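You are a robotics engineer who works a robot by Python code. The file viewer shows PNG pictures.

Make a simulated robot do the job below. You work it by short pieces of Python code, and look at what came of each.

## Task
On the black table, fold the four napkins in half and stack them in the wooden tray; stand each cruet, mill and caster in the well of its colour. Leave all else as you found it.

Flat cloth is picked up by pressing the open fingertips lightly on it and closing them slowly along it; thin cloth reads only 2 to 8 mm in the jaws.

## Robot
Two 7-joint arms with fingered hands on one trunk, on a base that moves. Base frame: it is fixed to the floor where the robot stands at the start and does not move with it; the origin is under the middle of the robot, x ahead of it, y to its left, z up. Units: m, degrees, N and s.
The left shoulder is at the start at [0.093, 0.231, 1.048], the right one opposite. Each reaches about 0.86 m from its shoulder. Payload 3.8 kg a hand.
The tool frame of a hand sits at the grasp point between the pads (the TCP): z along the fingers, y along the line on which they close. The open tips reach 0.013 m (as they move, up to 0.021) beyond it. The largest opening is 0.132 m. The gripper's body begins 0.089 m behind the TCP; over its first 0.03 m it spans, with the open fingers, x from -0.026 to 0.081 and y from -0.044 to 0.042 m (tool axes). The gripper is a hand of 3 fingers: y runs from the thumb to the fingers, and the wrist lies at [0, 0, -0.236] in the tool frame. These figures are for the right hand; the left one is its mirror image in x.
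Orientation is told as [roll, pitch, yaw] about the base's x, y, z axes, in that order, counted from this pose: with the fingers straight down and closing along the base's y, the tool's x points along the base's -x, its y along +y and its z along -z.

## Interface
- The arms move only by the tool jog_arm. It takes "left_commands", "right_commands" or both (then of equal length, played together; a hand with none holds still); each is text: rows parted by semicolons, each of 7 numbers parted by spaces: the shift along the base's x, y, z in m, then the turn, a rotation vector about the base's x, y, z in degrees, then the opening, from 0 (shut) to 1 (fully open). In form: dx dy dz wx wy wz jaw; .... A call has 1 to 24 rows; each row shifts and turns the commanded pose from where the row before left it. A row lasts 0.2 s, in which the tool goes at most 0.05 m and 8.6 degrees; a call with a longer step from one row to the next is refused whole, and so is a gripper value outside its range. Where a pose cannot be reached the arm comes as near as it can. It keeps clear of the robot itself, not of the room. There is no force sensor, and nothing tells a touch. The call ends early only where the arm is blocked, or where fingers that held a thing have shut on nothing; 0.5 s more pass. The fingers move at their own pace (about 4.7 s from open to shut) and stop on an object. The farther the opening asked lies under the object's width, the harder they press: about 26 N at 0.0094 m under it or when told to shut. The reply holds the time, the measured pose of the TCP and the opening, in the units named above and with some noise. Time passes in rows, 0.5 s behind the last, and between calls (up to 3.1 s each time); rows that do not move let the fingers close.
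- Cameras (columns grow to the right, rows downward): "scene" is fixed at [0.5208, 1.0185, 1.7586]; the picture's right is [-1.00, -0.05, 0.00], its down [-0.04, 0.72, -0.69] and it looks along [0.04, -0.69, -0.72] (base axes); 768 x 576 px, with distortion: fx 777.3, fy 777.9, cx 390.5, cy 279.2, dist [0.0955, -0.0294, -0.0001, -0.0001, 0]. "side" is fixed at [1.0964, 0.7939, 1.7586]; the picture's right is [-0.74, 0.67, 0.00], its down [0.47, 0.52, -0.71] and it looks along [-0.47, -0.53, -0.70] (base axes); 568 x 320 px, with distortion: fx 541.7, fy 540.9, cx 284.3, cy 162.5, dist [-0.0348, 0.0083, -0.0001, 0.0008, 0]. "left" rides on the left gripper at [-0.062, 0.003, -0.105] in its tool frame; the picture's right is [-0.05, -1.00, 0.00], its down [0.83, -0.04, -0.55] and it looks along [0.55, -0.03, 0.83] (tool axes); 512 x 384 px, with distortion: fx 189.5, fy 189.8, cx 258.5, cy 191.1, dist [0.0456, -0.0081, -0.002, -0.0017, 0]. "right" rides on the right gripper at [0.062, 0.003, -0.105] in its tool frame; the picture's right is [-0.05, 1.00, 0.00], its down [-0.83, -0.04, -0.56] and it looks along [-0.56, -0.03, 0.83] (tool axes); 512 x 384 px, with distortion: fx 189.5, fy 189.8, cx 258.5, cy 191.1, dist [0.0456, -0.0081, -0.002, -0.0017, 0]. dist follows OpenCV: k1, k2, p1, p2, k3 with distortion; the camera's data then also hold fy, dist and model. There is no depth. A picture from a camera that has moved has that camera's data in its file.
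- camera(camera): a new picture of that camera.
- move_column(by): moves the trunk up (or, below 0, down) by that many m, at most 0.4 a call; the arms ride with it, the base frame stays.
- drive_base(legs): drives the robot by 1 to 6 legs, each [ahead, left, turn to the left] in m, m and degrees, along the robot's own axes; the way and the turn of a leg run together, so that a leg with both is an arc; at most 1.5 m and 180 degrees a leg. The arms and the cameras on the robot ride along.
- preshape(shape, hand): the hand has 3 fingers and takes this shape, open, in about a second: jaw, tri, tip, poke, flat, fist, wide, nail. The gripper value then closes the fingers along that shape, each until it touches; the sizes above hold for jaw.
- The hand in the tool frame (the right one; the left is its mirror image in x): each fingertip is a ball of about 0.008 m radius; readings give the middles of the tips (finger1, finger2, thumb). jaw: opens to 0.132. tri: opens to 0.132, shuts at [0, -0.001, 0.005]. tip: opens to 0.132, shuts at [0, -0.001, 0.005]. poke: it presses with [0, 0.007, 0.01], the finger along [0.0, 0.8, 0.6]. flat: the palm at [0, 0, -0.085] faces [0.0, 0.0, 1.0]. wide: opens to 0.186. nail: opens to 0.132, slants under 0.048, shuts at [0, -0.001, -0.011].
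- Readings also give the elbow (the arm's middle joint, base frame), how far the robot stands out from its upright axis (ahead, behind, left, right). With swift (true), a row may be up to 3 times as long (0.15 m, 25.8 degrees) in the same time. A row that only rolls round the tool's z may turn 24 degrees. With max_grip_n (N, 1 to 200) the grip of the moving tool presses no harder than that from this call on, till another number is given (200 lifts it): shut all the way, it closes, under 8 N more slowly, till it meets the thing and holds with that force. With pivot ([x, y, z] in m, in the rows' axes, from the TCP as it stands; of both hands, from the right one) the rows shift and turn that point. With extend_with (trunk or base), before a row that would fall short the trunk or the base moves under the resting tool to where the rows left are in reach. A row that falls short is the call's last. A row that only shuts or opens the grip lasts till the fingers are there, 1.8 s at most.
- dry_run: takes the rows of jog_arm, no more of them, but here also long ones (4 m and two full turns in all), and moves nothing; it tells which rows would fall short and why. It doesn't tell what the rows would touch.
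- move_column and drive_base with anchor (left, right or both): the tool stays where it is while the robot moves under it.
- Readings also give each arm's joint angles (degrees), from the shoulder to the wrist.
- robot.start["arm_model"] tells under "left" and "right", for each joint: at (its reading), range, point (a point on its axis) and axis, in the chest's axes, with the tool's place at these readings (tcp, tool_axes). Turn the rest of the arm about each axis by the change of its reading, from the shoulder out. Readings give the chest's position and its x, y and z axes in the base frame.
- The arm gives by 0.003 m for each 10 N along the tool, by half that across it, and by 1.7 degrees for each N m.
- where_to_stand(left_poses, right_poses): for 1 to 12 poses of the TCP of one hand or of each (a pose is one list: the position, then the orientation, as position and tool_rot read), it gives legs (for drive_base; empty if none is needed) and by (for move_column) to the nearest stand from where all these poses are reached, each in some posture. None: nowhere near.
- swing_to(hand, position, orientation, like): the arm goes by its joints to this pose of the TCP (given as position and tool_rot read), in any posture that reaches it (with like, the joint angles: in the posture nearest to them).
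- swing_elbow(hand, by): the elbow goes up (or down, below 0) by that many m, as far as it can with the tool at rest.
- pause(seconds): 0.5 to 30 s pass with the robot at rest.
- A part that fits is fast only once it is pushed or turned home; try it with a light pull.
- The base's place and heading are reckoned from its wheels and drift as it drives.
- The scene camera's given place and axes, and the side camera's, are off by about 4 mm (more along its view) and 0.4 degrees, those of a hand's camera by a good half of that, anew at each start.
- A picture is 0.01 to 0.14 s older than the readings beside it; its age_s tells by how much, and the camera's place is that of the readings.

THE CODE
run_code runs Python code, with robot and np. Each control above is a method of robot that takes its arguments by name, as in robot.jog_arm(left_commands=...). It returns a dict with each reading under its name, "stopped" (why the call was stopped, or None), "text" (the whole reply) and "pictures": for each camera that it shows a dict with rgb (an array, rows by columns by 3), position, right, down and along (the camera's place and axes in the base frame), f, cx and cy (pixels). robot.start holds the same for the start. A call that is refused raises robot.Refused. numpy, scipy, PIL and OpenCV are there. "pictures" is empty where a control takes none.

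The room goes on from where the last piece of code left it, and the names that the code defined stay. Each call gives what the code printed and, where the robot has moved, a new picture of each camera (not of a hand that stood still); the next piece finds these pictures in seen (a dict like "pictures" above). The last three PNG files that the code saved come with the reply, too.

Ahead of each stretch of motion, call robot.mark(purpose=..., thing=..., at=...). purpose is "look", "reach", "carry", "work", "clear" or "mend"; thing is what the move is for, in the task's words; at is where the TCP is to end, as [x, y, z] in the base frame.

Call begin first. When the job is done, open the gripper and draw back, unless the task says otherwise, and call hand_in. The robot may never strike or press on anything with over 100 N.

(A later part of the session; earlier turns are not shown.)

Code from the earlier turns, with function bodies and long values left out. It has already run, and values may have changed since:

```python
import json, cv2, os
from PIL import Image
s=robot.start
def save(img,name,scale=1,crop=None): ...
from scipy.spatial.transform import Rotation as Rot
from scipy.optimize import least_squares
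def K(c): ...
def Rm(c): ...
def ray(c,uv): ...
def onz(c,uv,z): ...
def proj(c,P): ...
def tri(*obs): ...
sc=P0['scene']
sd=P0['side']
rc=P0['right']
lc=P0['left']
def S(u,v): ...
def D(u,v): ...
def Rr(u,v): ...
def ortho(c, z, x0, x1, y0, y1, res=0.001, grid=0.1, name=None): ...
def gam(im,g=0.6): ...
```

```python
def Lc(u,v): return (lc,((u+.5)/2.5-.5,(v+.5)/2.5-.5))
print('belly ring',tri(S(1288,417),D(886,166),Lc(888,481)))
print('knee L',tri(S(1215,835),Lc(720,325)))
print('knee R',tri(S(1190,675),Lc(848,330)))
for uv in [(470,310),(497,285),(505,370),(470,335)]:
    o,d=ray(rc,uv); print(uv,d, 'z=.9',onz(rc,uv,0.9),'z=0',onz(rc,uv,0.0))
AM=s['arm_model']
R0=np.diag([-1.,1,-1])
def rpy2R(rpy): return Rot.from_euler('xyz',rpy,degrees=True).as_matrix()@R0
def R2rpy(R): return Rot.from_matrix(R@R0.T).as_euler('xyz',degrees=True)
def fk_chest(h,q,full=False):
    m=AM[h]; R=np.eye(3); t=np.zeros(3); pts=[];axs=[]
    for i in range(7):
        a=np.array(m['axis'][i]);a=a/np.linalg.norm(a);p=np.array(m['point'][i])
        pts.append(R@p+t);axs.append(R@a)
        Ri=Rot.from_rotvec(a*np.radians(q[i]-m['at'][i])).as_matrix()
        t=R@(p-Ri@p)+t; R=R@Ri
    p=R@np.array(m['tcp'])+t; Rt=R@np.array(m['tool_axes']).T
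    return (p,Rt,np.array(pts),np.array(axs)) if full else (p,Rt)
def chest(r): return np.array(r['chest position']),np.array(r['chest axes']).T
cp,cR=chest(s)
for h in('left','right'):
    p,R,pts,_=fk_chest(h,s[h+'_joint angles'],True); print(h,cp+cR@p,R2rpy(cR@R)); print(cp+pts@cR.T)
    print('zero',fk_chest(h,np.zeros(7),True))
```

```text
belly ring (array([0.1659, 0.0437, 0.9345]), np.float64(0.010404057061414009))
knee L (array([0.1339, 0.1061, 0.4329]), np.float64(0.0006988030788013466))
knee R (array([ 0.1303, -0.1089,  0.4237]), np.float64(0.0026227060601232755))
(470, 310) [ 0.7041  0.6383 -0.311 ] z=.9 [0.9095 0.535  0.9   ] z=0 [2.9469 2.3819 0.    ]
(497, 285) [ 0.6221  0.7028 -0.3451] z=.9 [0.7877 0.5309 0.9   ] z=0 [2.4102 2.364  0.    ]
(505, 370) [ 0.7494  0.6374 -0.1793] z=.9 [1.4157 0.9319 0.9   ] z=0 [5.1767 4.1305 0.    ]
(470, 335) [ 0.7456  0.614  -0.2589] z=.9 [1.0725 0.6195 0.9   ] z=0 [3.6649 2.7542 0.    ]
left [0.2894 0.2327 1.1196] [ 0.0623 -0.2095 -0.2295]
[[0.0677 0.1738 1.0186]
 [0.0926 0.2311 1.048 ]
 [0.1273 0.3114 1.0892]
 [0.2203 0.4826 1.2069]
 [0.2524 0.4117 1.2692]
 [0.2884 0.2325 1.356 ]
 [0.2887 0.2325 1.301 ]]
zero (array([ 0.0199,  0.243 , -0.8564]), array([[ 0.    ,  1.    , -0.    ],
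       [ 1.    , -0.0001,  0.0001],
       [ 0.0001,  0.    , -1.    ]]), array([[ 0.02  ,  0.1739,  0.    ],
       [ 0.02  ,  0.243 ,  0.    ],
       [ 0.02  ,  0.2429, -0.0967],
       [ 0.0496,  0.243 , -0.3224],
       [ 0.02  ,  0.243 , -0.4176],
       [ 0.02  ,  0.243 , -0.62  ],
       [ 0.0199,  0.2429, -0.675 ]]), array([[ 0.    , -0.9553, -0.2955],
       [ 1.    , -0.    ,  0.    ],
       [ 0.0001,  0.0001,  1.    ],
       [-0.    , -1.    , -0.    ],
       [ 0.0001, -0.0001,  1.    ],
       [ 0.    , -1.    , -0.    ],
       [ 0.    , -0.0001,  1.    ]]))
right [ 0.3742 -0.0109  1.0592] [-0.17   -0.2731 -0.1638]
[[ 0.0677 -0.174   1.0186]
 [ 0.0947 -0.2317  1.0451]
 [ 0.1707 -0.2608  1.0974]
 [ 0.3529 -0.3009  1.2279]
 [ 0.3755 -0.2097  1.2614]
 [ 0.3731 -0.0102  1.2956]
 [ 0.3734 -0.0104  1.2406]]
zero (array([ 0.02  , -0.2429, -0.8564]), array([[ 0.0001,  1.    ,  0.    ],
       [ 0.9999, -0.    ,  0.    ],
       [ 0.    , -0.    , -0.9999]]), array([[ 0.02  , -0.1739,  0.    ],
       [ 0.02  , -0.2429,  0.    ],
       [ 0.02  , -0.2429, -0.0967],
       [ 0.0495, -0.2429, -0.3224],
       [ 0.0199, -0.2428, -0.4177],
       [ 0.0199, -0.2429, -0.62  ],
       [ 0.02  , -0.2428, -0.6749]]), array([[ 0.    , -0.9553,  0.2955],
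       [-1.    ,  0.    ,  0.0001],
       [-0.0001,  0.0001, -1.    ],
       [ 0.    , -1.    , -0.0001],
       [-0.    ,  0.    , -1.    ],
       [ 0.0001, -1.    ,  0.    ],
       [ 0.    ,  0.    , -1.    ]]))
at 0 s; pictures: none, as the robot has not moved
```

```python
ZT=0.841
e1=[onz(*S(u,v),ZT) for u,v in[(1043,520),(985,1148)]]; e2=[onz(*S(u,v),ZT) for u,v in[(2,1002),(860,1142)]]
print(e1,e2,np.degrees(np.arctan2(*(e1[1]-e1[0])[[1,0]]))-90,np.degrees(np.arctan2(*(e2[0]-e2[1])[[1,0]])))
print(onz(*D(1203,716),ZT))
LIM=np.array(AM['left']['range'],float)
def ik(h,p,R,cp,cR,q0,w=0.002,qref=None):
    pc=cR.T@(np.array(p)-cp); Rc=cR.T@R
    qref=np.array(q0 if qref is None else qref,float)
    def f(q):
        pp,RR=fk_chest(h,q)
        return np.r_[(pp-pc)*10,Rot.from_matrix(RR@Rc.T).as_rotvec()*2,w*np.radians(q-qref)]
    r=least_squares(f,np.clip(q0,LIM[:,0]+1.01,LIM[:,1]-1.01),bounds=(LIM[:,0]+1,LIM[:,1]-1),x_scale=57,max_nfev=60)
    e=f(r.x); return r.x,np.linalg.norm(e[:3])/10,np.degrees(np.linalg.norm(e[3:6])/2)
def Ry(d): return Rot.from_euler('y',d,degrees=True).as_matrix()
def Rz(d): return Rot.from_euler('z',d,degrees=True).as_matrix()
def Rx(d): return Rot.from_euler('x',d,degrees=True).as_matrix()
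for nm,(c1,c2) in {'now':(cp,cR),'up':(np.array([0,0,1.18]),Ry(5))}.items():
  for yaw in(90,-90):
    for h,sg in(('left',1),('right',-1)):
        q=np.array(s[h+'_joint angles'],float)
        for p,t,yw in[((0.43,sg*.11,.98),0,yaw/2),((0.43,sg*.11,.85),0,yaw),((0.43,sg*.11,1.02),0,yaw),((0.78,sg*.11,.98),25,yaw),((0.64,sg*.11,.87),25,yaw)]:
            q,ep,er=ik(h,p,Ry(-t)@Rz(yw)@R0,c1,c2,q)
            el=c1+c2@fk_chest(h,q,True)[2][3]
            print(nm,yaw,h,p,np.round(q),round(ep,3),round(er,1),np.round(el,2))
```

```text
[array([0.3504, 0.0809, 0.841 ]), array([0.4207, 0.6156, 0.841 ])] [array([1.0364, 0.5489, 0.841 ]), array([0.4948, 0.6163, 0.841 ])] -7.481926000801735 -7.097653298325053
[0.4215 0.6207 0.841 ]
now 90 left (0.43, 0.11, 0.98) [148.  67. -88. 112. -59.  90.  30.] 0.0 0.0 [0.33 0.39 1.2 ]
now 90 left (0.43, 0.11, 0.85) [140.  65. -99. 121. -73.  73.  80.] 0.0 0.0 [0.35 0.39 1.16]
now 90 left (0.43, 0.11, 1.02) [154.  67. -90. 108. -55.  93.  73.] 0.0 0.0 [0.32 0.39 1.22]
now 90 left (0.78, 0.11, 0.98) [ 139.   32. -100.   29.  -73.   75.   26.] 0.0 0.0 [0.4  0.21 1.14]
now 90 left (0.64, 0.11, 0.87) [ 141.   56. -108.   95.  -91.   61.   70.] 0.0 0.0 [0.37 0.34 1.17]
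now 90 right (0.43, -0.11, 0.98) [135.  65. -70. 112. 115. -99. -55.] 0.0 0.0 [ 0.35 -0.39  1.16]
now 90 right (0.43, -0.11, 0.85) [120.  64. -75. 121. 100. -88. -96.] 0.0 0.0 [ 0.37 -0.4   1.09]
now 90 right (0.43, -0.11, 1.02) [ 135.   63.  -64.  107.  117. -106. -100.] 0.0 0.0 [ 0.36 -0.38  1.16]
now 90 right (0.78, -0.11, 0.98) [ 135.   32.  -83.   29.   90.  -80. -153.] 0.0 0.0 [ 0.41 -0.22  1.13]
now 90 right (0.64, -0.11, 0.87) [ 126.   58.  -85.   95.   79.  -75. -111.] 0.0 0.0 [ 0.39 -0.37  1.1 ]
now -90 left (0.43, 0.11, 0.98) [139.  66. -76. 112. -63.  96. -57.] 0.0 0.0 [0.35 0.39 1.17]
now -90 left (0.43, 0.11, 0.85) [125.  65. -80. 121. -78.  85. -97.] 0.0 0.0 [0.37 0.4  1.11]
now -90 left (0.43, 0.11, 1.02) [ 140.   65.  -70.  107.  -61.  103. -101.] 0.0 0.0 [0.35 0.39 1.18]
now -90 left (0.78, 0.11, 0.98) [ 136.   32.  -87.   29.  -85.   78. -153.] 0.0 0.0 [0.41 0.22 1.13]
now -90 left (0.64, 0.11, 0.87) [ 130.   58.  -91.   95.  -99.   71. -111.] 0.0 0.0 [0.38 0.36 1.12]
now -90 right (0.43, -0.11, 0.98) [145.  67. -84. 112. 119. -92.  31.] 0.0 0.0 [ 0.34 -0.39  1.19]
now -90 right (0.43, -0.11, 0.85) [136.  65. -94. 121. 105. -76.  81.] 0.0 0.0 [ 0.36 -0.39  1.15]
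now -90 right (0.43, -0.11, 1.02) [150.  66. -84. 108. 123. -96.  74.] 0.0 0.0 [ 0.33 -0.39  1.21]
now -90 right (0.78, -0.11, 0.98) [138.  32. -97.  29. 103. -76.  26.] 0.0 0.0 [ 0.41 -0.21  1.14]
now -90 right (0.64, -0.11, 0.87) [ 136.   57. -100.   95.   86.  -66.   70.] 0.0 0.0 [ 0.38 -0.35  1.15]
up 90 left (0.43, 0.11, 0.98) [ 111.   53. -101.  109.  -73.   69.   26.] 0.0 0.0 [0.31 0.37 1.32]
up 90 left (0.43, 0.11, 0.85) [ 100.   45. -108.  105.  -86.   57.   76.] 0.0 0.0 [0.34 0.35 1.25]
up 90 left (0.43, 0.11, 1.02) [114.  55. -98. 108. -69.  73.  70.] 0.0 0.0 [0.3  0.37 1.34]
up 90 left (0.78, 0.11, 0.98) [ 97.  13. -93.  11. -78.  59.  19.] 0.013 3.9 [0.36 0.17 1.19]
up 90 left (0.64, 0.11, 0.87) [ 100.   35. -112.   76.  -96.   45.   69.] 0.0 0.0 [0.36 0.29 1.24]
up 90 right (0.43, -0.11, 0.98) [104.  54. -92. 109. 103. -74. -62.] 0.0 0.0 [ 0.32 -0.38  1.29]
up 90 right (0.43, -0.11, 0.85) [  92.   47.  -99.  106.   89.  -64. -103.] 0.0 0.0 [ 0.34 -0.36  1.22]
up 90 right (0.43, -0.11, 1.02) [ 106.   55.  -88.  108.  107.  -79. -108.] 0.0 0.0 [ 0.31 -0.38  1.3 ]
up 90 right (0.78, -0.11, 0.98) [  97.   13.  -87.   11.   95.  -60. -161.] 0.013 3.9 [ 0.36 -0.17  1.19]
up 90 right (0.64, -0.11, 0.87) [  91.   38.  -96.   76.   73.  -55. -113.] 0.0 0.0 [ 0.36 -0.32  1.19]
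up -90 left (0.43, 0.11, 0.98) [ 110.   53. -100.  109.  -73.   69.  -64.] 0.0 0.0 [0.31 0.37 1.32]
up -90 left (0.43, 0.11, 0.85) [  98.   46. -106.  105.  -87.   58. -104.] 0.0 0.0 [0.34 0.35 1.24]
up -90 left (0.43, 0.11, 1.02) [ 112.   55.  -96.  108.  -70.   74. -110.] 0.0 0.0 [0.31 0.37 1.33]
up -90 left (0.78, 0.11, 0.98) [  97.   13.  -91.   11.  -80.   59. -161.] 0.013 3.9 [0.36 0.17 1.19]
up -90 left (0.64, 0.11, 0.87) [ 102.   35. -115.   76.  -94.   43. -110.] 0.0 0.0 [0.36 0.29 1.24]
up -90 right (0.43, -0.11, 0.98) [108.  54. -98. 109. 106. -71.  27.] 0.0 0.0 [ 0.32 -0.37  1.31]
up -90 right (0.43, -0.11, 0.85) [  98.   46. -106.  105.   93.  -58.   76.] 0.0 0.0 [ 0.34 -0.35  1.24]
up -90 right (0.43, -0.11, 1.02) [112.  55. -96. 108. 110. -74.  70.] 0.0 0.0 [ 0.31 -0.37  1.33]
up -90 right (0.78, -0.11, 0.98) [ 97.  13. -89.  11.  98. -60.  19.] 0.013 3.9 [ 0.36 -0.17  1.19]
up -90 right (0.64, -0.11, 0.87) [  93.   37. -101.   76.   76.  -52.   68.] 0.0 0.0 [ 0.36 -0.31  1.21]
at 0 s; pictures: none, as the robot has not moved
```

```python
TA=-7.3; TC=np.array([0.4215,0.624,0])
Uv=np.array([np.cos(np.radians(TA)),np.sin(np.radians(TA)),0]); Vv=np.array([Uv[1],-Uv[0],0])
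def T2B(u,v,z): return TC+u*Uv+v*Vv+np.array([0,0,z])
def B2T(p): p=np.array(p)-TC; return np.array([p@Uv,p@Vv,p[2]])
def show(r,keys=('stopped','time','left_position','left_tool_rot','left_grip_width','right_position','right_tool_rot','right_grip_width','robot x, y, heading')):
    for k in keys:
        if k in r: print(k,r[k])
robot.mark(purpose='reach',thing='yellow napkin',at=T2B(0.195,0.16,1.0).round(3).tolist())
r=robot.drive_base(legs=[[0.02,0.68,0]]); last=r
print(r['text']); print(r['pictures'].keys())
```

```text
time: 6.3
left_position: [0.3017, 0.9156, 1.1195]
left_tool_rot: [0.0, -0.2, 0.2]
left_grip_width: 0.132
left_shape: jaw
left_fingertips: [[-0.0127, 0.0744, 0.0051], [0.0117, 0.0737, 0.0056], [-0.0006, -0.0751, 0.0036]]
left_joint angles: [161.8, 90.1, -71.2, 119.3, -36.5, 115.4, -11.7]
left_elbow: [0.231, 1.1639, 1.207]
right_position: [0.3879, 0.6725, 1.0593]
right_tool_rot: [-0.2, -0.4, 0.3]
right_grip_width: 0.132
right_shape: jaw
right_fingertips: [[0.0124, 0.0745, 0.0052], [-0.0117, 0.0748, 0.005], [-0.0007, -0.0751, 0.0044]]
right_joint angles: [151.5, 50.1, -72.9, 102.4, 126.5, -99.9, 0.8]
right_elbow: [0.3689, 0.3819, 1.2281]
trunk travel left (down, up): [-0.329, 0.153]
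robot x, y, heading: [0.0131, 0.6829, 0.6]
stands out: [0.44, 0.28, 0.55, 0.36]
chest position: [0.0642, 0.6809, 1.0287]
chest axes: [[0.8602, 0.0054, -0.5099], [-0.0069, 1.0, -0.0009], [0.5099, 0.0043, 0.8602]]
dict_keys([])
at 6 s; pictures: scene, right, left, side
```

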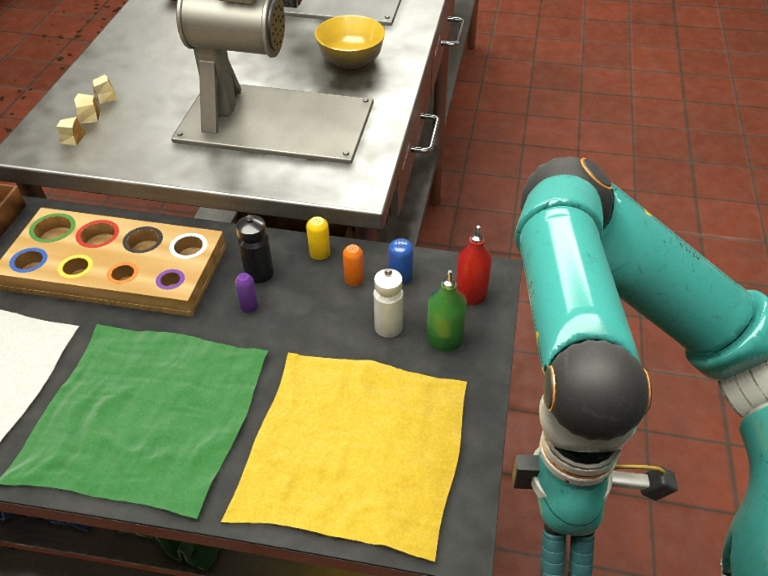

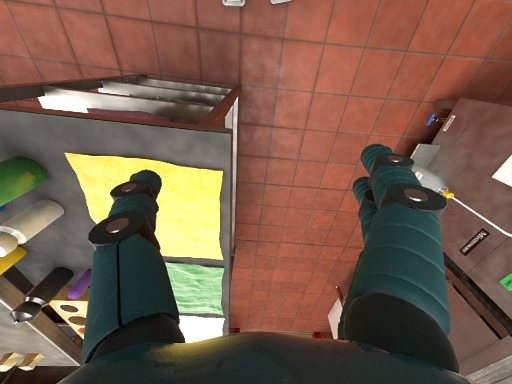

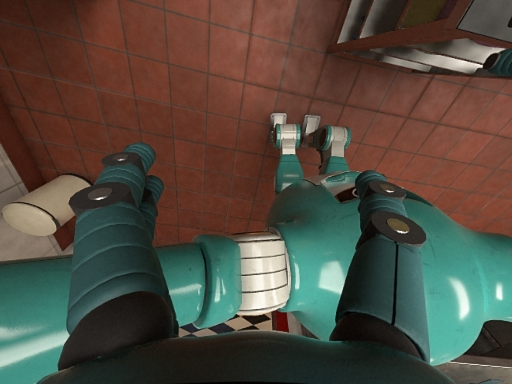

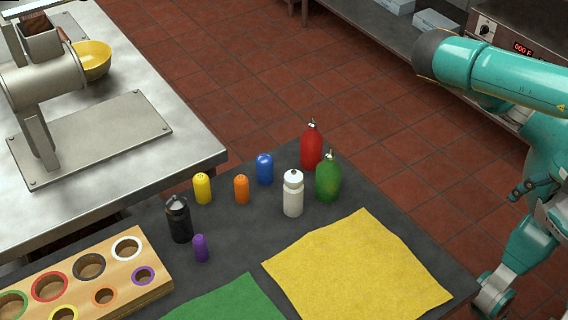

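```python
P1=dict(seen)
ortho(P1['right'],0,-0.4,2.8,-0.2,2.6,res=0.003,grid=0.25,name='a.png')
ortho(P1['right'],ZT,0.2,1.8,-0.1,1.0,res=0.0015,grid=0.1,name='b.png')
save(gam(P1['right']['rgb'],0.8),'c.png',2.5)
```

```text
at 6 s; pictures: a.png, b.png, c.png
```

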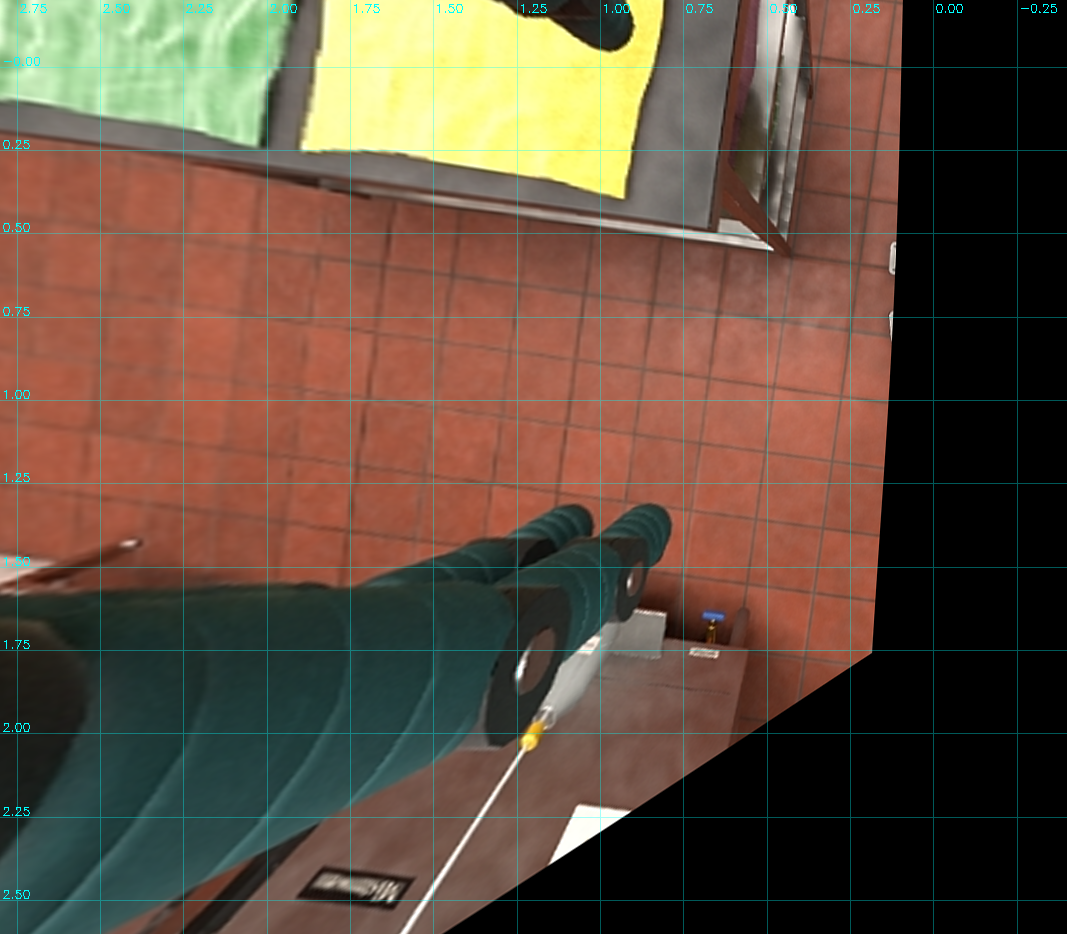

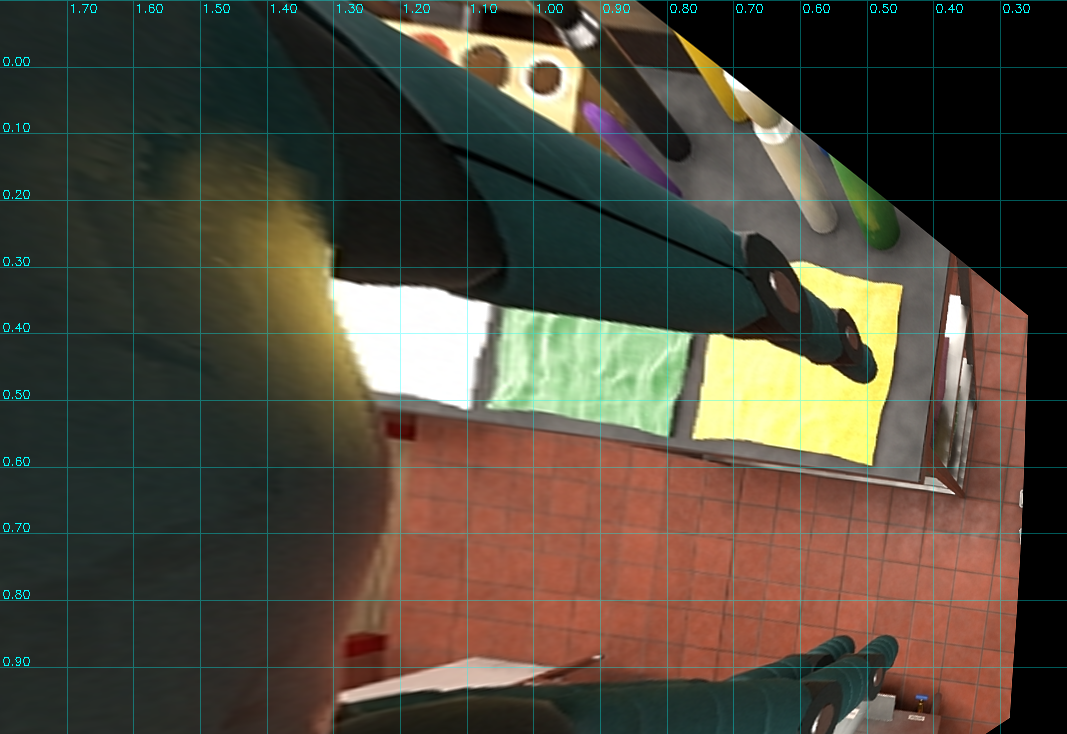

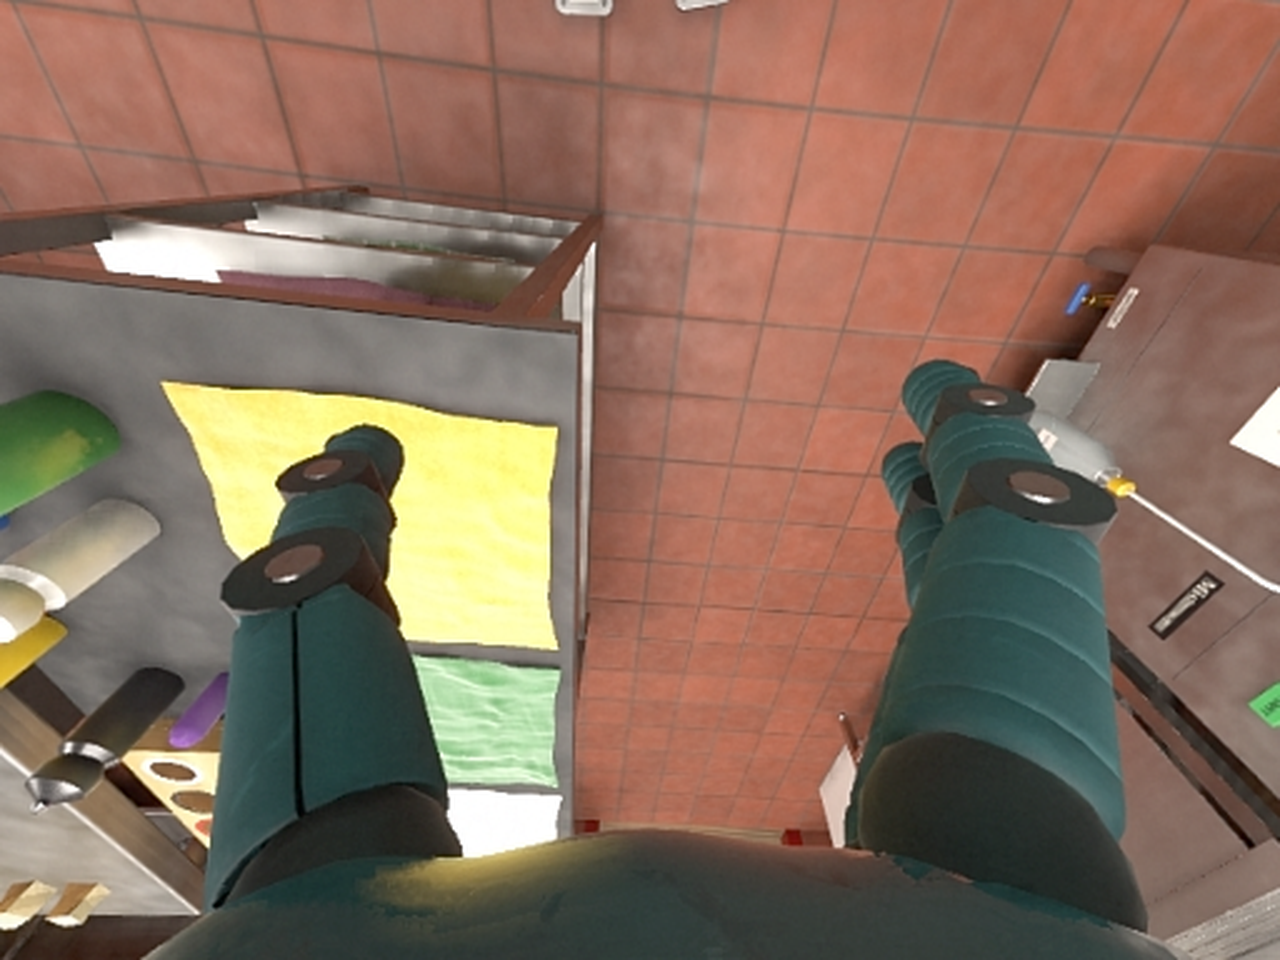

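```python
def leg_to(r,x,y,hd):
    x0,y0,h0=r['robot x, y, heading']; th=np.radians((hd-h0+180)%360-180)
    d=Rz(-h0)[:2,:2]@np.array([x-x0,y-y0])
    if abs(th)>1e-6:
        Vm=np.array([[np.sin(th),-(1-np.cos(th))],[1-np.cos(th),np.sin(th)]])/th
        d=np.linalg.solve(Vm,d)
    return [round(float(d[0]),4),round(float(d[1]),4),round(float(np.degrees(th)),2)]
tg=T2B(0.195,-0.29,0); L=leg_to(last,tg[0],tg[1],TA-90); print(L)
r=robot.drive_base(legs=[[v*0.55 for v in L]]); last=r; show(r)
```

```text
[0.3082, 0.6942, -97.9]
stopped None
time 10.4
left_position [0.6797, 0.8287, 1.1198]
left_tool_rot [0.0, -0.2, -55.6]
left_grip_width 0.132
right_position [0.5272, 0.6211, 1.0594]
right_tool_rot [-0.1, -0.4, -55.6]
right_grip_width 0.132
robot x, y, heading [0.321, 0.934, -55.4]
at 10 s; pictures: scene, right, left, side
```

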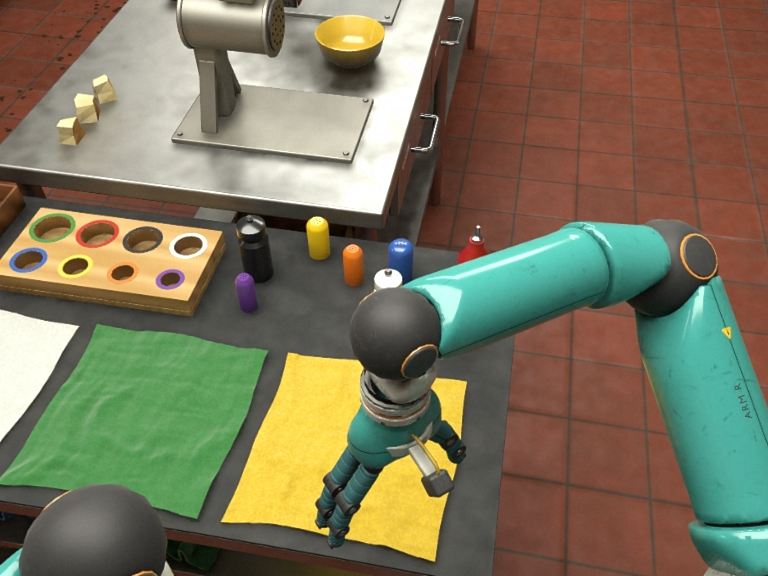

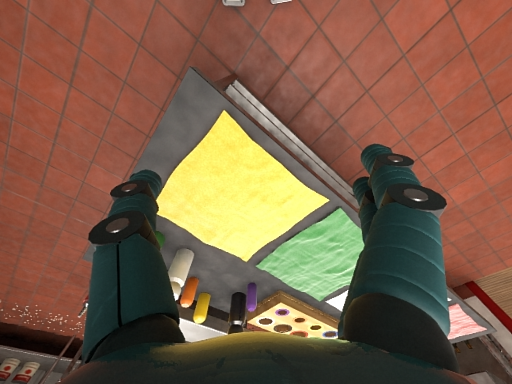

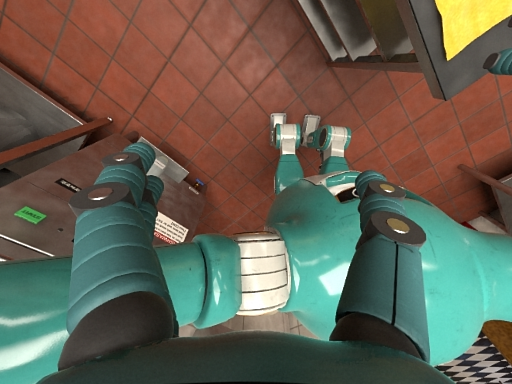

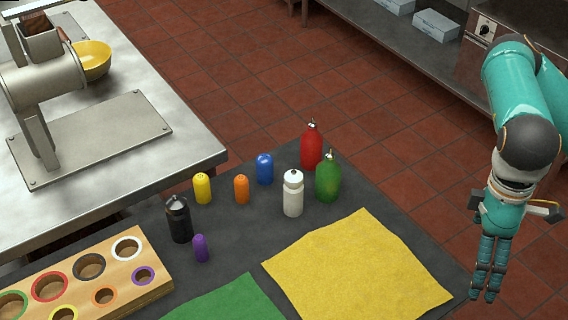

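```python
P2=dict(seen)
L=leg_to(last,tg[0],tg[1],TA-90); print(L)
r=robot.drive_base(legs=[L]); last=r; show(r); print(B2T(r['robot x, y, heading']))
```

```text
[0.1267, 0.3173, -41.9]
stopped None
time 13.8
left_position [0.8383, 0.5751, 1.1197]
left_tool_rot [0.0, -0.2, -97.5]
left_grip_width 0.132
right_position [0.5859, 0.5222, 1.0592]
right_tool_rot [-0.1, -0.4, -97.5]
right_grip_width 0.132
robot x, y, heading [0.6464, 0.8944, -97.4]
[  0.1887  -0.2968 -97.4   ]
at 14 s; pictures: scene, right, left, side
```

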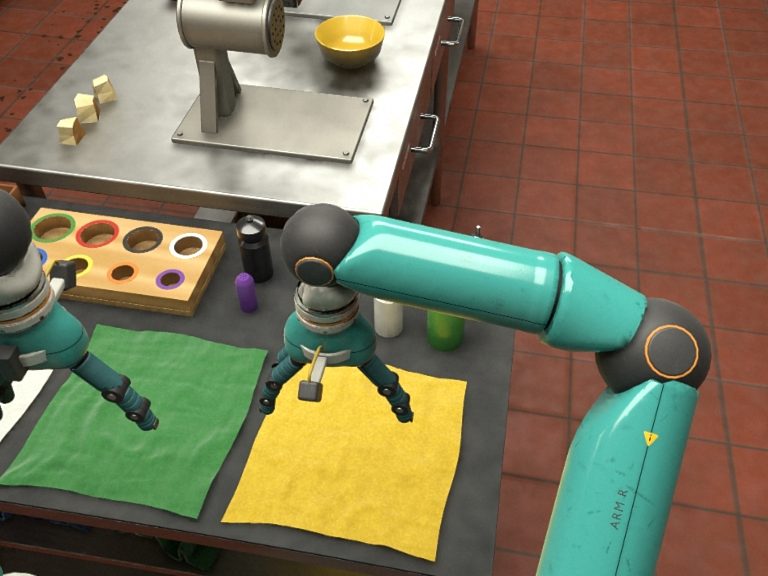

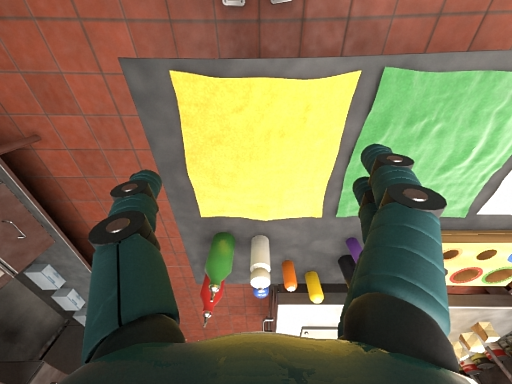

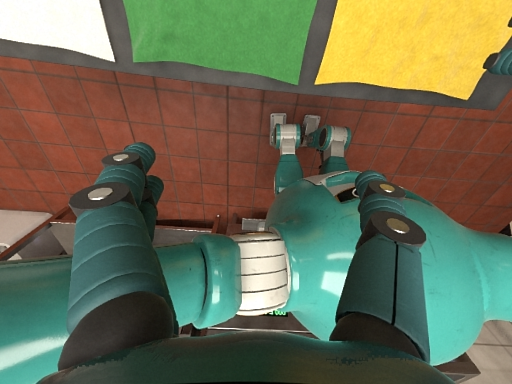

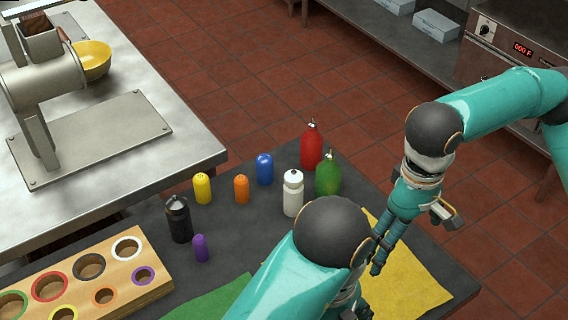

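```python
P3=dict(seen)
def orthoT(c,z,u0,u1,v0,v1,res=0.0005,grid=0.05,name=None):
    us=np.arange(u1,u0,-res); vs=np.arange(v1,v0,-res)
    U,V=np.meshgrid(us,vs); P=TC+U.reshape(-1,1)*Uv+V.reshape(-1,1)*Vv+np.array([0,0,z])
    q=(P-np.array(c['position']))@Rm(c).T
    a=q[:,0]/q[:,2]; b=q[:,1]/q[:,2]; r2=a*a+b*b; k1,k2,p1,p2,k3=c['dist']
    f=1+k1*r2+k2*r2*r2
    u=c['f']*(a*f+2*p1*a*b+p2*(r2+2*a*a))+c['cx']; v=c.get('fy',c['f'])*(b*f+p1*(r2+2*b*b)+2*p2*a*b)+c['cy']
    bad=(q[:,2]<0.01)|(r2>3.2); u[bad]=-10;v[bad]=-10
    im=cv2.remap(c['rgb'],u.reshape(U.shape).astype('f4'),v.reshape(U.shape).astype('f4'),cv2.INTER_CUBIC)
    if grid:
        ov=im.copy()
        gu=np.arange(np.ceil(u0/grid)*grid,u1,grid); gv=np.arange(np.ceil(v0/grid)*grid,v1,grid)
        for x in gu: i=int(round((u1-x)/res)); cv2.line(ov,(i,0),(i,im.shape[0]),(0,200,255),1)
        for y in gv: j=int(round((v1-y)/res)); cv2.line(ov,(0,j),(im.shape[1],j),(0,200,255),1)
        im=cv2.addWeighted(im,.6,ov,.4,0)
        for x in gu: i=int(round((u1-x)/res)); cv2.putText(im,'%.2f'%x,(i+2,12),0,.4,(255,0,255),1)
        for y in gv: j=int(round((v1-y)/res)); cv2.putText(im,'%.2f'%y,(2,j-2),0,.4,(255,0,255),1)
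    if name: Image.fromarray(im).save(name)
    return im
orthoT(P3['right'],ZT,-0.05,0.9,-0.05,0.65,res=0.0008,name='a.png')
orthoT(P3['left'],ZT,-0.05,0.9,-0.05,0.35,res=0.0008,name='b.png')
orthoT(P1['scene'],ZT,-0.05,0.9,-0.05,0.65,res=0.0008,name='c.png');
```

```text
at 14 s; pictures: a.png, b.png, c.png
```

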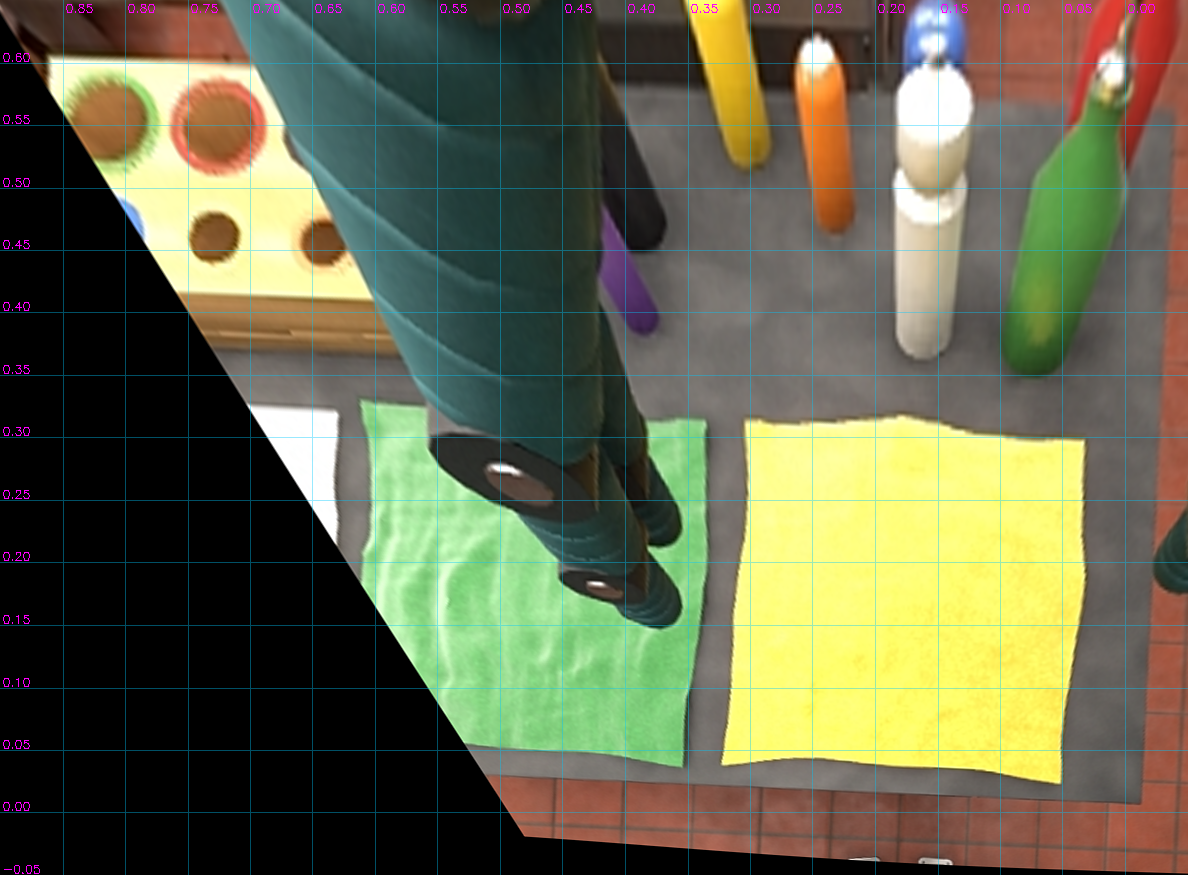

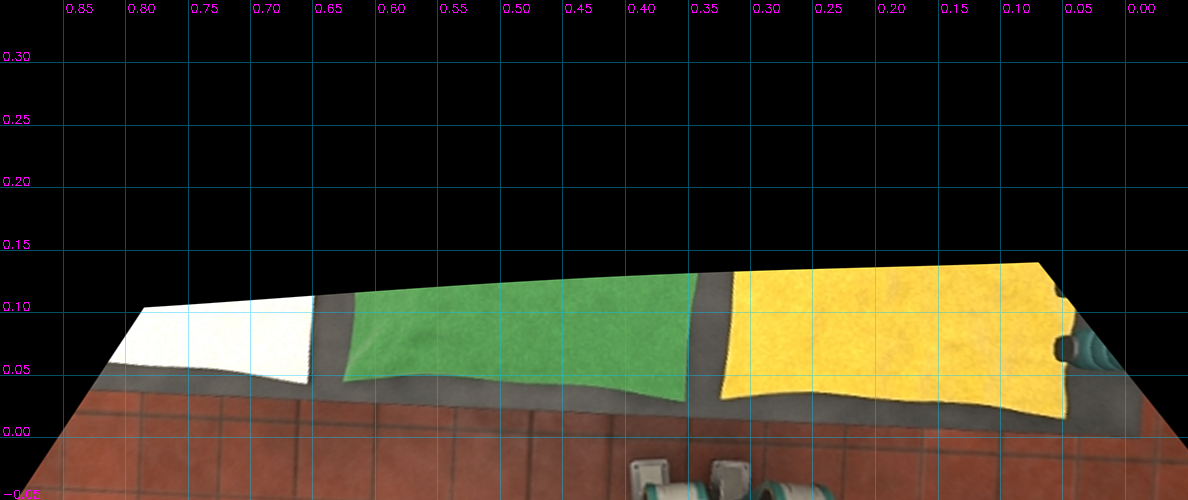

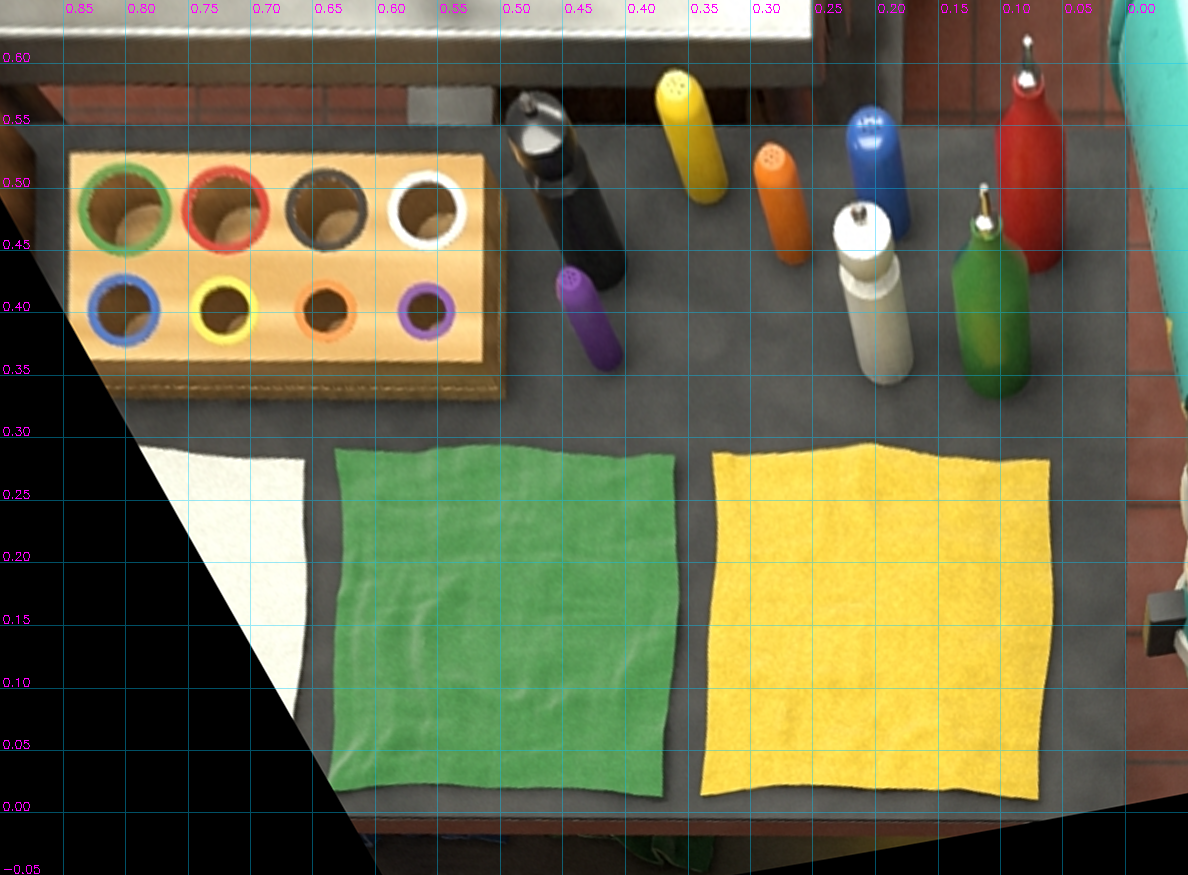

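```python
TW=(TC.copy(),TA)
def setT(c,a):
    global TC,TA,Uv,Vv
    TC=np.array([c[0],c[1],0.]);TA=a
    Uv=np.array([np.cos(np.radians(a)),np.sin(np.radians(a)),0]); Vv=np.array([Uv[1],-Uv[0],0])
c=T2B(-0.012,0.004,0); setT(c,TA-2.5)
def HR(yaw=90,tilt=0,roll=0):
    # hand orientation relative to the table: yaw about z, then tilt (fingers pointing away from robot)
    return Rz(TA-90)@Rx(roll)@Ry(-tilt)@Rz(yaw)@R0
def cur(r,h): return np.array(r[h+'_position'],float),rpy2R(r[h+'_tool_rot'])
from scipy.interpolate import CubicSpline, PchipInterpolator
from scipy.spatial.transform import Slerp
def rows_from(ps,Rs,js):
    out=[]
    for i in range(1,len(ps)):
        d=ps[i]-ps[i-1]; w=Rot.from_matrix(Rs[i]@Rs[i-1].T).as_rotvec(degrees=True)
        out.append('%.5f %.5f %.5f %.3f %.3f %.3f %.4f'%(*d,*w,js[i-1]))
    return out
def ease(n,a=0.25,b=0.25):
    t=(np.arange(n)+.5)/n; v=np.minimum(1,np.minimum(t/a if a else 1+0*t,(1-t)/b if b else 1+0*t)); s_=np.r_[0,np.cumsum(v)]; return s_/s_[-1]
def line(p0,Ra,p1,Rb,n,j,a=.25,b=.25):
    e=ease(n,a,b); sl=Slerp([0,1],Rot.from_matrix([Ra,Rb]))
    return rows_from([p0+(p1-p0)*x for x in e],list(sl(np.clip(e,0,1)).as_matrix()),[j]*n if np.isscalar(j) else j)
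def keyed(keys,js):
    # keys: list of (row index, pos, R); smooth (pchip) through them
    t=[k[0] for k in keys]; n=t[-1]; P=np.array([k[1] for k in keys])
    rv=np.array([Rot.from_matrix(k[2]@keys[0][2].T).as_rotvec() for k in keys])
    tt=[t[0]-1]+t+[n+1]
    pad=lambda A: np.vstack([A[:1],A,A[-1:]])
    PT=np.array([B2T(p) for p in P])
    ps=[T2B(*x) for x in PchipInterpolator(tt,pad(PT))(np.arange(n+1))]
    Rs=[Rot.from_rotvec(x).as_matrix()@keys[0][2] for x in PchipInterpolator(tt,pad(rv))(np.arange(n+1))]
    return rows_from(ps,Rs,[js]*n if np.isscalar(js) else js)
def J(rows): return '; '.join(rows)
def mx(rows):
    A=np.array([[float(x) for x in r.split()] for r in rows]); return len(rows),np.linalg.norm(A[:,:3],axis=1).max().round(4),np.linalg.norm(A[:,3:6],axis=1).max().round(2)
def showT(r):
    print('t',r['time'],'stopped',r['stopped'],'base',r['robot x, y, heading'],'T',B2T(r['robot x, y, heading'])[:2],'chest',r['chest position'])
    for h in('left','right'):
        p,R=cur(r,h); print(h,B2T(p),'rpy(T)',np.round(R2rpy(Rz(90-TA)@R),1),'w',r[h+'_grip_width'],'q',r[h+'_joint angles']); print('    tips',r[h+'_fingertips'])
showT(last)
orthoT(P3['right'],ZT,-0.05,0.45,-0.05,0.4,res=0.0005,name='a.png')
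rl=line(*cur(last,'left'),T2B(0.315,0.152,0.95),HR(),15,0.05/0.132)
rr=line(*cur(last,'right'),T2B(0.088,0.152,0.95),HR(),15,0.05/0.132)
print(mx(rl),mx(rr))
print(robot.dry_run(left_commands=J(rl),right_commands=J(rr))['text'])
```

```text
t 13.8 stopped None base [0.6464, 0.8944, -97.4] T [ 0.1874 -0.3093] chest [0.638, 0.842, 1.0289]
left [ 0.4309 -0.0273  1.1197] rpy(T) [-0.  -0.2  2.3] w 0.132 q [161.8, 90.1, -71.2, 119.3, -36.5, 115.4, -11.7]
    tips [[-0.0127, 0.0744, 0.0051], [0.0117, 0.0737, 0.0056], [-0.0006, -0.0751, 0.0036]]
right [0.1911 0.0678 1.0592] rpy(T) [-0.1 -0.4  2.3] w 0.132 q [151.5, 50.1, -72.9, 102.4, 126.5, -99.9, 0.8]
    tips [[0.0124, 0.0745, 0.0052], [-0.0117, 0.0748, 0.005], [-0.0007, -0.0751, 0.0044]]
(15, np.float64(0.0242), np.float64(7.78)) (15, np.float64(0.0153), np.float64(7.78))
every row is in reach
left fingertips at the last pose, as now bent (base frame): [[0.719, 0.489, 0.945], [0.695, 0.493, 0.945], [0.681, 0.344, 0.946]]
right fingertips at the last pose, as now bent (base frame): [[0.471, 0.532, 0.945], [0.495, 0.528, 0.945], [0.457, 0.383, 0.946]]
at 14 s; pictures: scene, side, a.png
```

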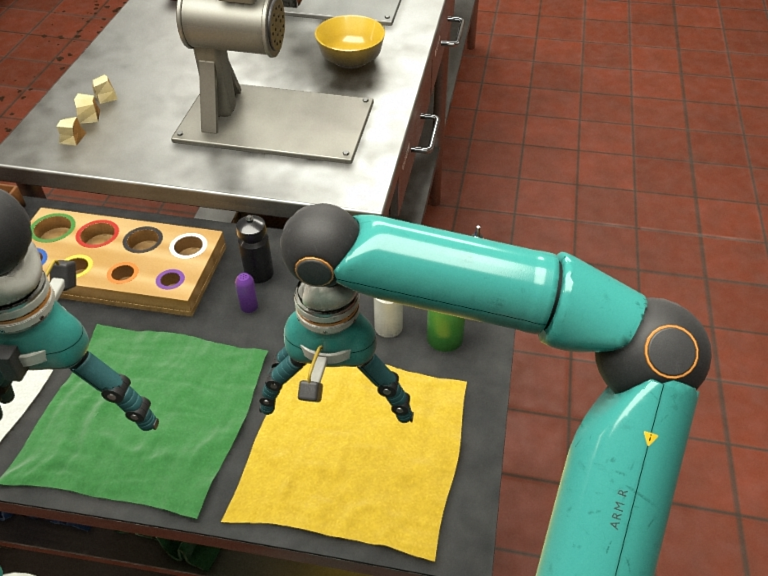

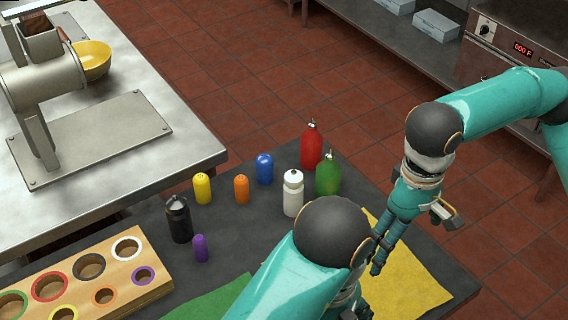

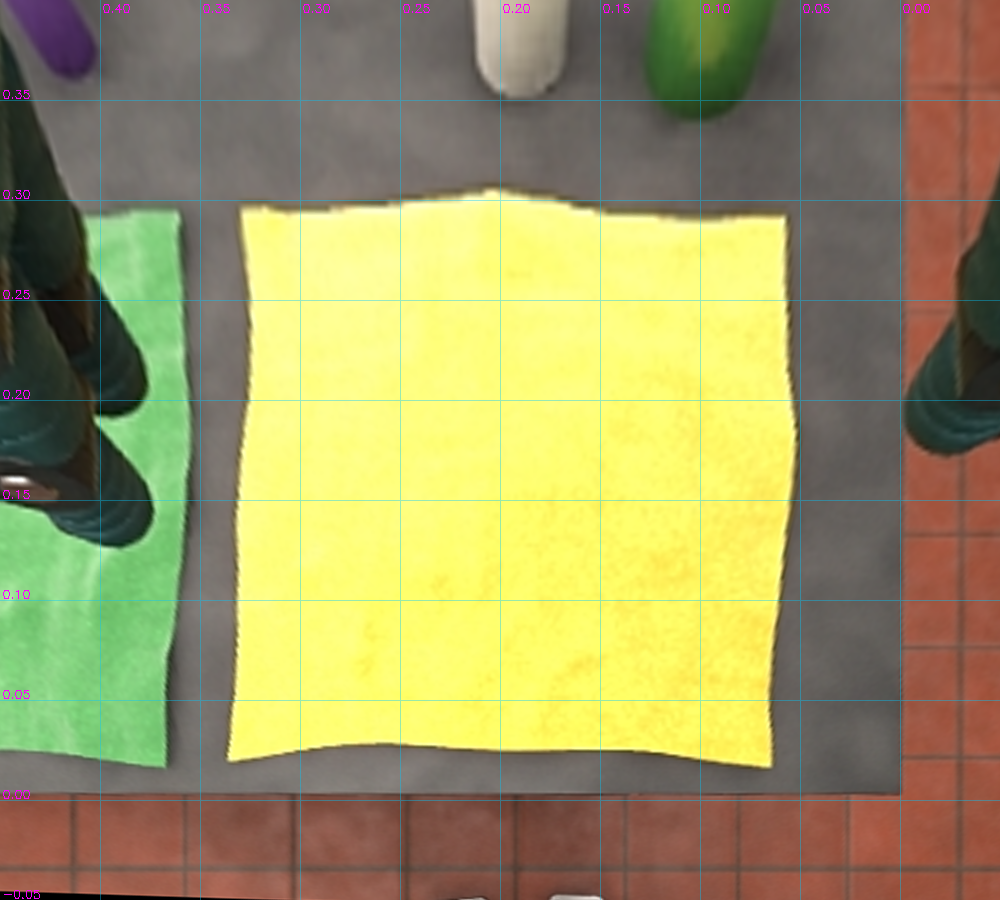

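```python
def jog(rl=None,rr=None,**kw):
    global last
    a={}
    if rl: a['left_commands']=J(rl)
    if rr: a['right_commands']=J(rr)
    last=robot.jog_arm(**a,**kw); showT(last); return last
def mark(p,t,at): robot.mark(purpose=p,thing=t,at=np.round(at,3).tolist())
mark('reach','yellow napkin',T2B(0.081,0.156,0.855))
rl=line(*cur(last,'left'),T2B(0.305,0.154,0.93),HR(),16,0.045/0.132)
rr=line(*cur(last,'right'),T2B(0.081,0.156,0.93),HR(),16,0.045/0.132)
r=jog(rl,rr); print(r['text'])
```

```text
t 17.3 stopped None base [0.6467, 0.8943, -97.4] T [ 0.1877 -0.3092] chest [0.6389, 0.8417, 1.0291]
left [0.3057 0.1542 0.9299] rpy(T) [ 0.3 -0.2 89.7] w 0.0442 q [143.3, 62.7, -92.4, 108.0, -64.8, 84.7, 69.9]
    tips [[-0.0117, 0.03, 0.005], [0.0111, 0.0304, 0.0046], [0.0001, -0.0309, 0.0043]]
right [0.0822 0.1563 0.93  ] rpy(T) [-0.1  0.  89.8] w 0.0461 q [122.4, 64.5, -64.7, 111.5, 106.3, -100.0, -100.3]
    tips [[0.0118, 0.0305, 0.0047], [-0.0117, 0.0302, 0.0043], [-0.0005, -0.0318, 0.0034]]
time: 17.3
left_position: [0.6841, 0.4176, 0.9299]
left_tool_rot: [0.3, -0.2, -10.1]
left_grip_width: 0.0442
left_shape: jaw
left_fingertips: [[-0.0117, 0.03, 0.005], [0.0111, 0.0304, 0.0046], [0.0001, -0.0309, 0.0043]]
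left_joint angles: [143.3, 62.7, -92.4, 108.0, -64.8, 84.7, 69.9]
left_elbow: [0.9709, 0.495, 1.183]
right_position: [0.4635, 0.4535, 0.93]
right_tool_rot: [-0.1, 0.0, -10.0]
right_grip_width: 0.0461
right_shape: jaw
right_fingertips: [[0.0118, 0.0305, 0.0047], [-0.0117, 0.0302, 0.0043], [-0.0005, -0.0318, 0.0034]]
right_joint angles: [122.4, 64.5, -64.7, 111.5, 106.3, -100.0, -100.3]
right_elbow: [0.2, 0.5811, 1.1059]
left joints allow a turn about the tool's z of: [250.0, -110.0]
right joints allow a turn about the tool's z of: [280.0, -70.0]
trunk travel left (down, up): [-0.329, 0.153]
robot x, y, heading: [0.6467, 0.8943, -97.4]
stands out: [0.54, 0.28, 0.44, 0.47]
chest position: [0.6389, 0.8417, 1.0291]
chest axes: [[-0.1106, -0.8533, -0.5096], [0.9917, -0.1285, 0.0], [-0.0654, -0.5053, 0.8604]]
at 17 s; pictures: scene, right, left, side
```

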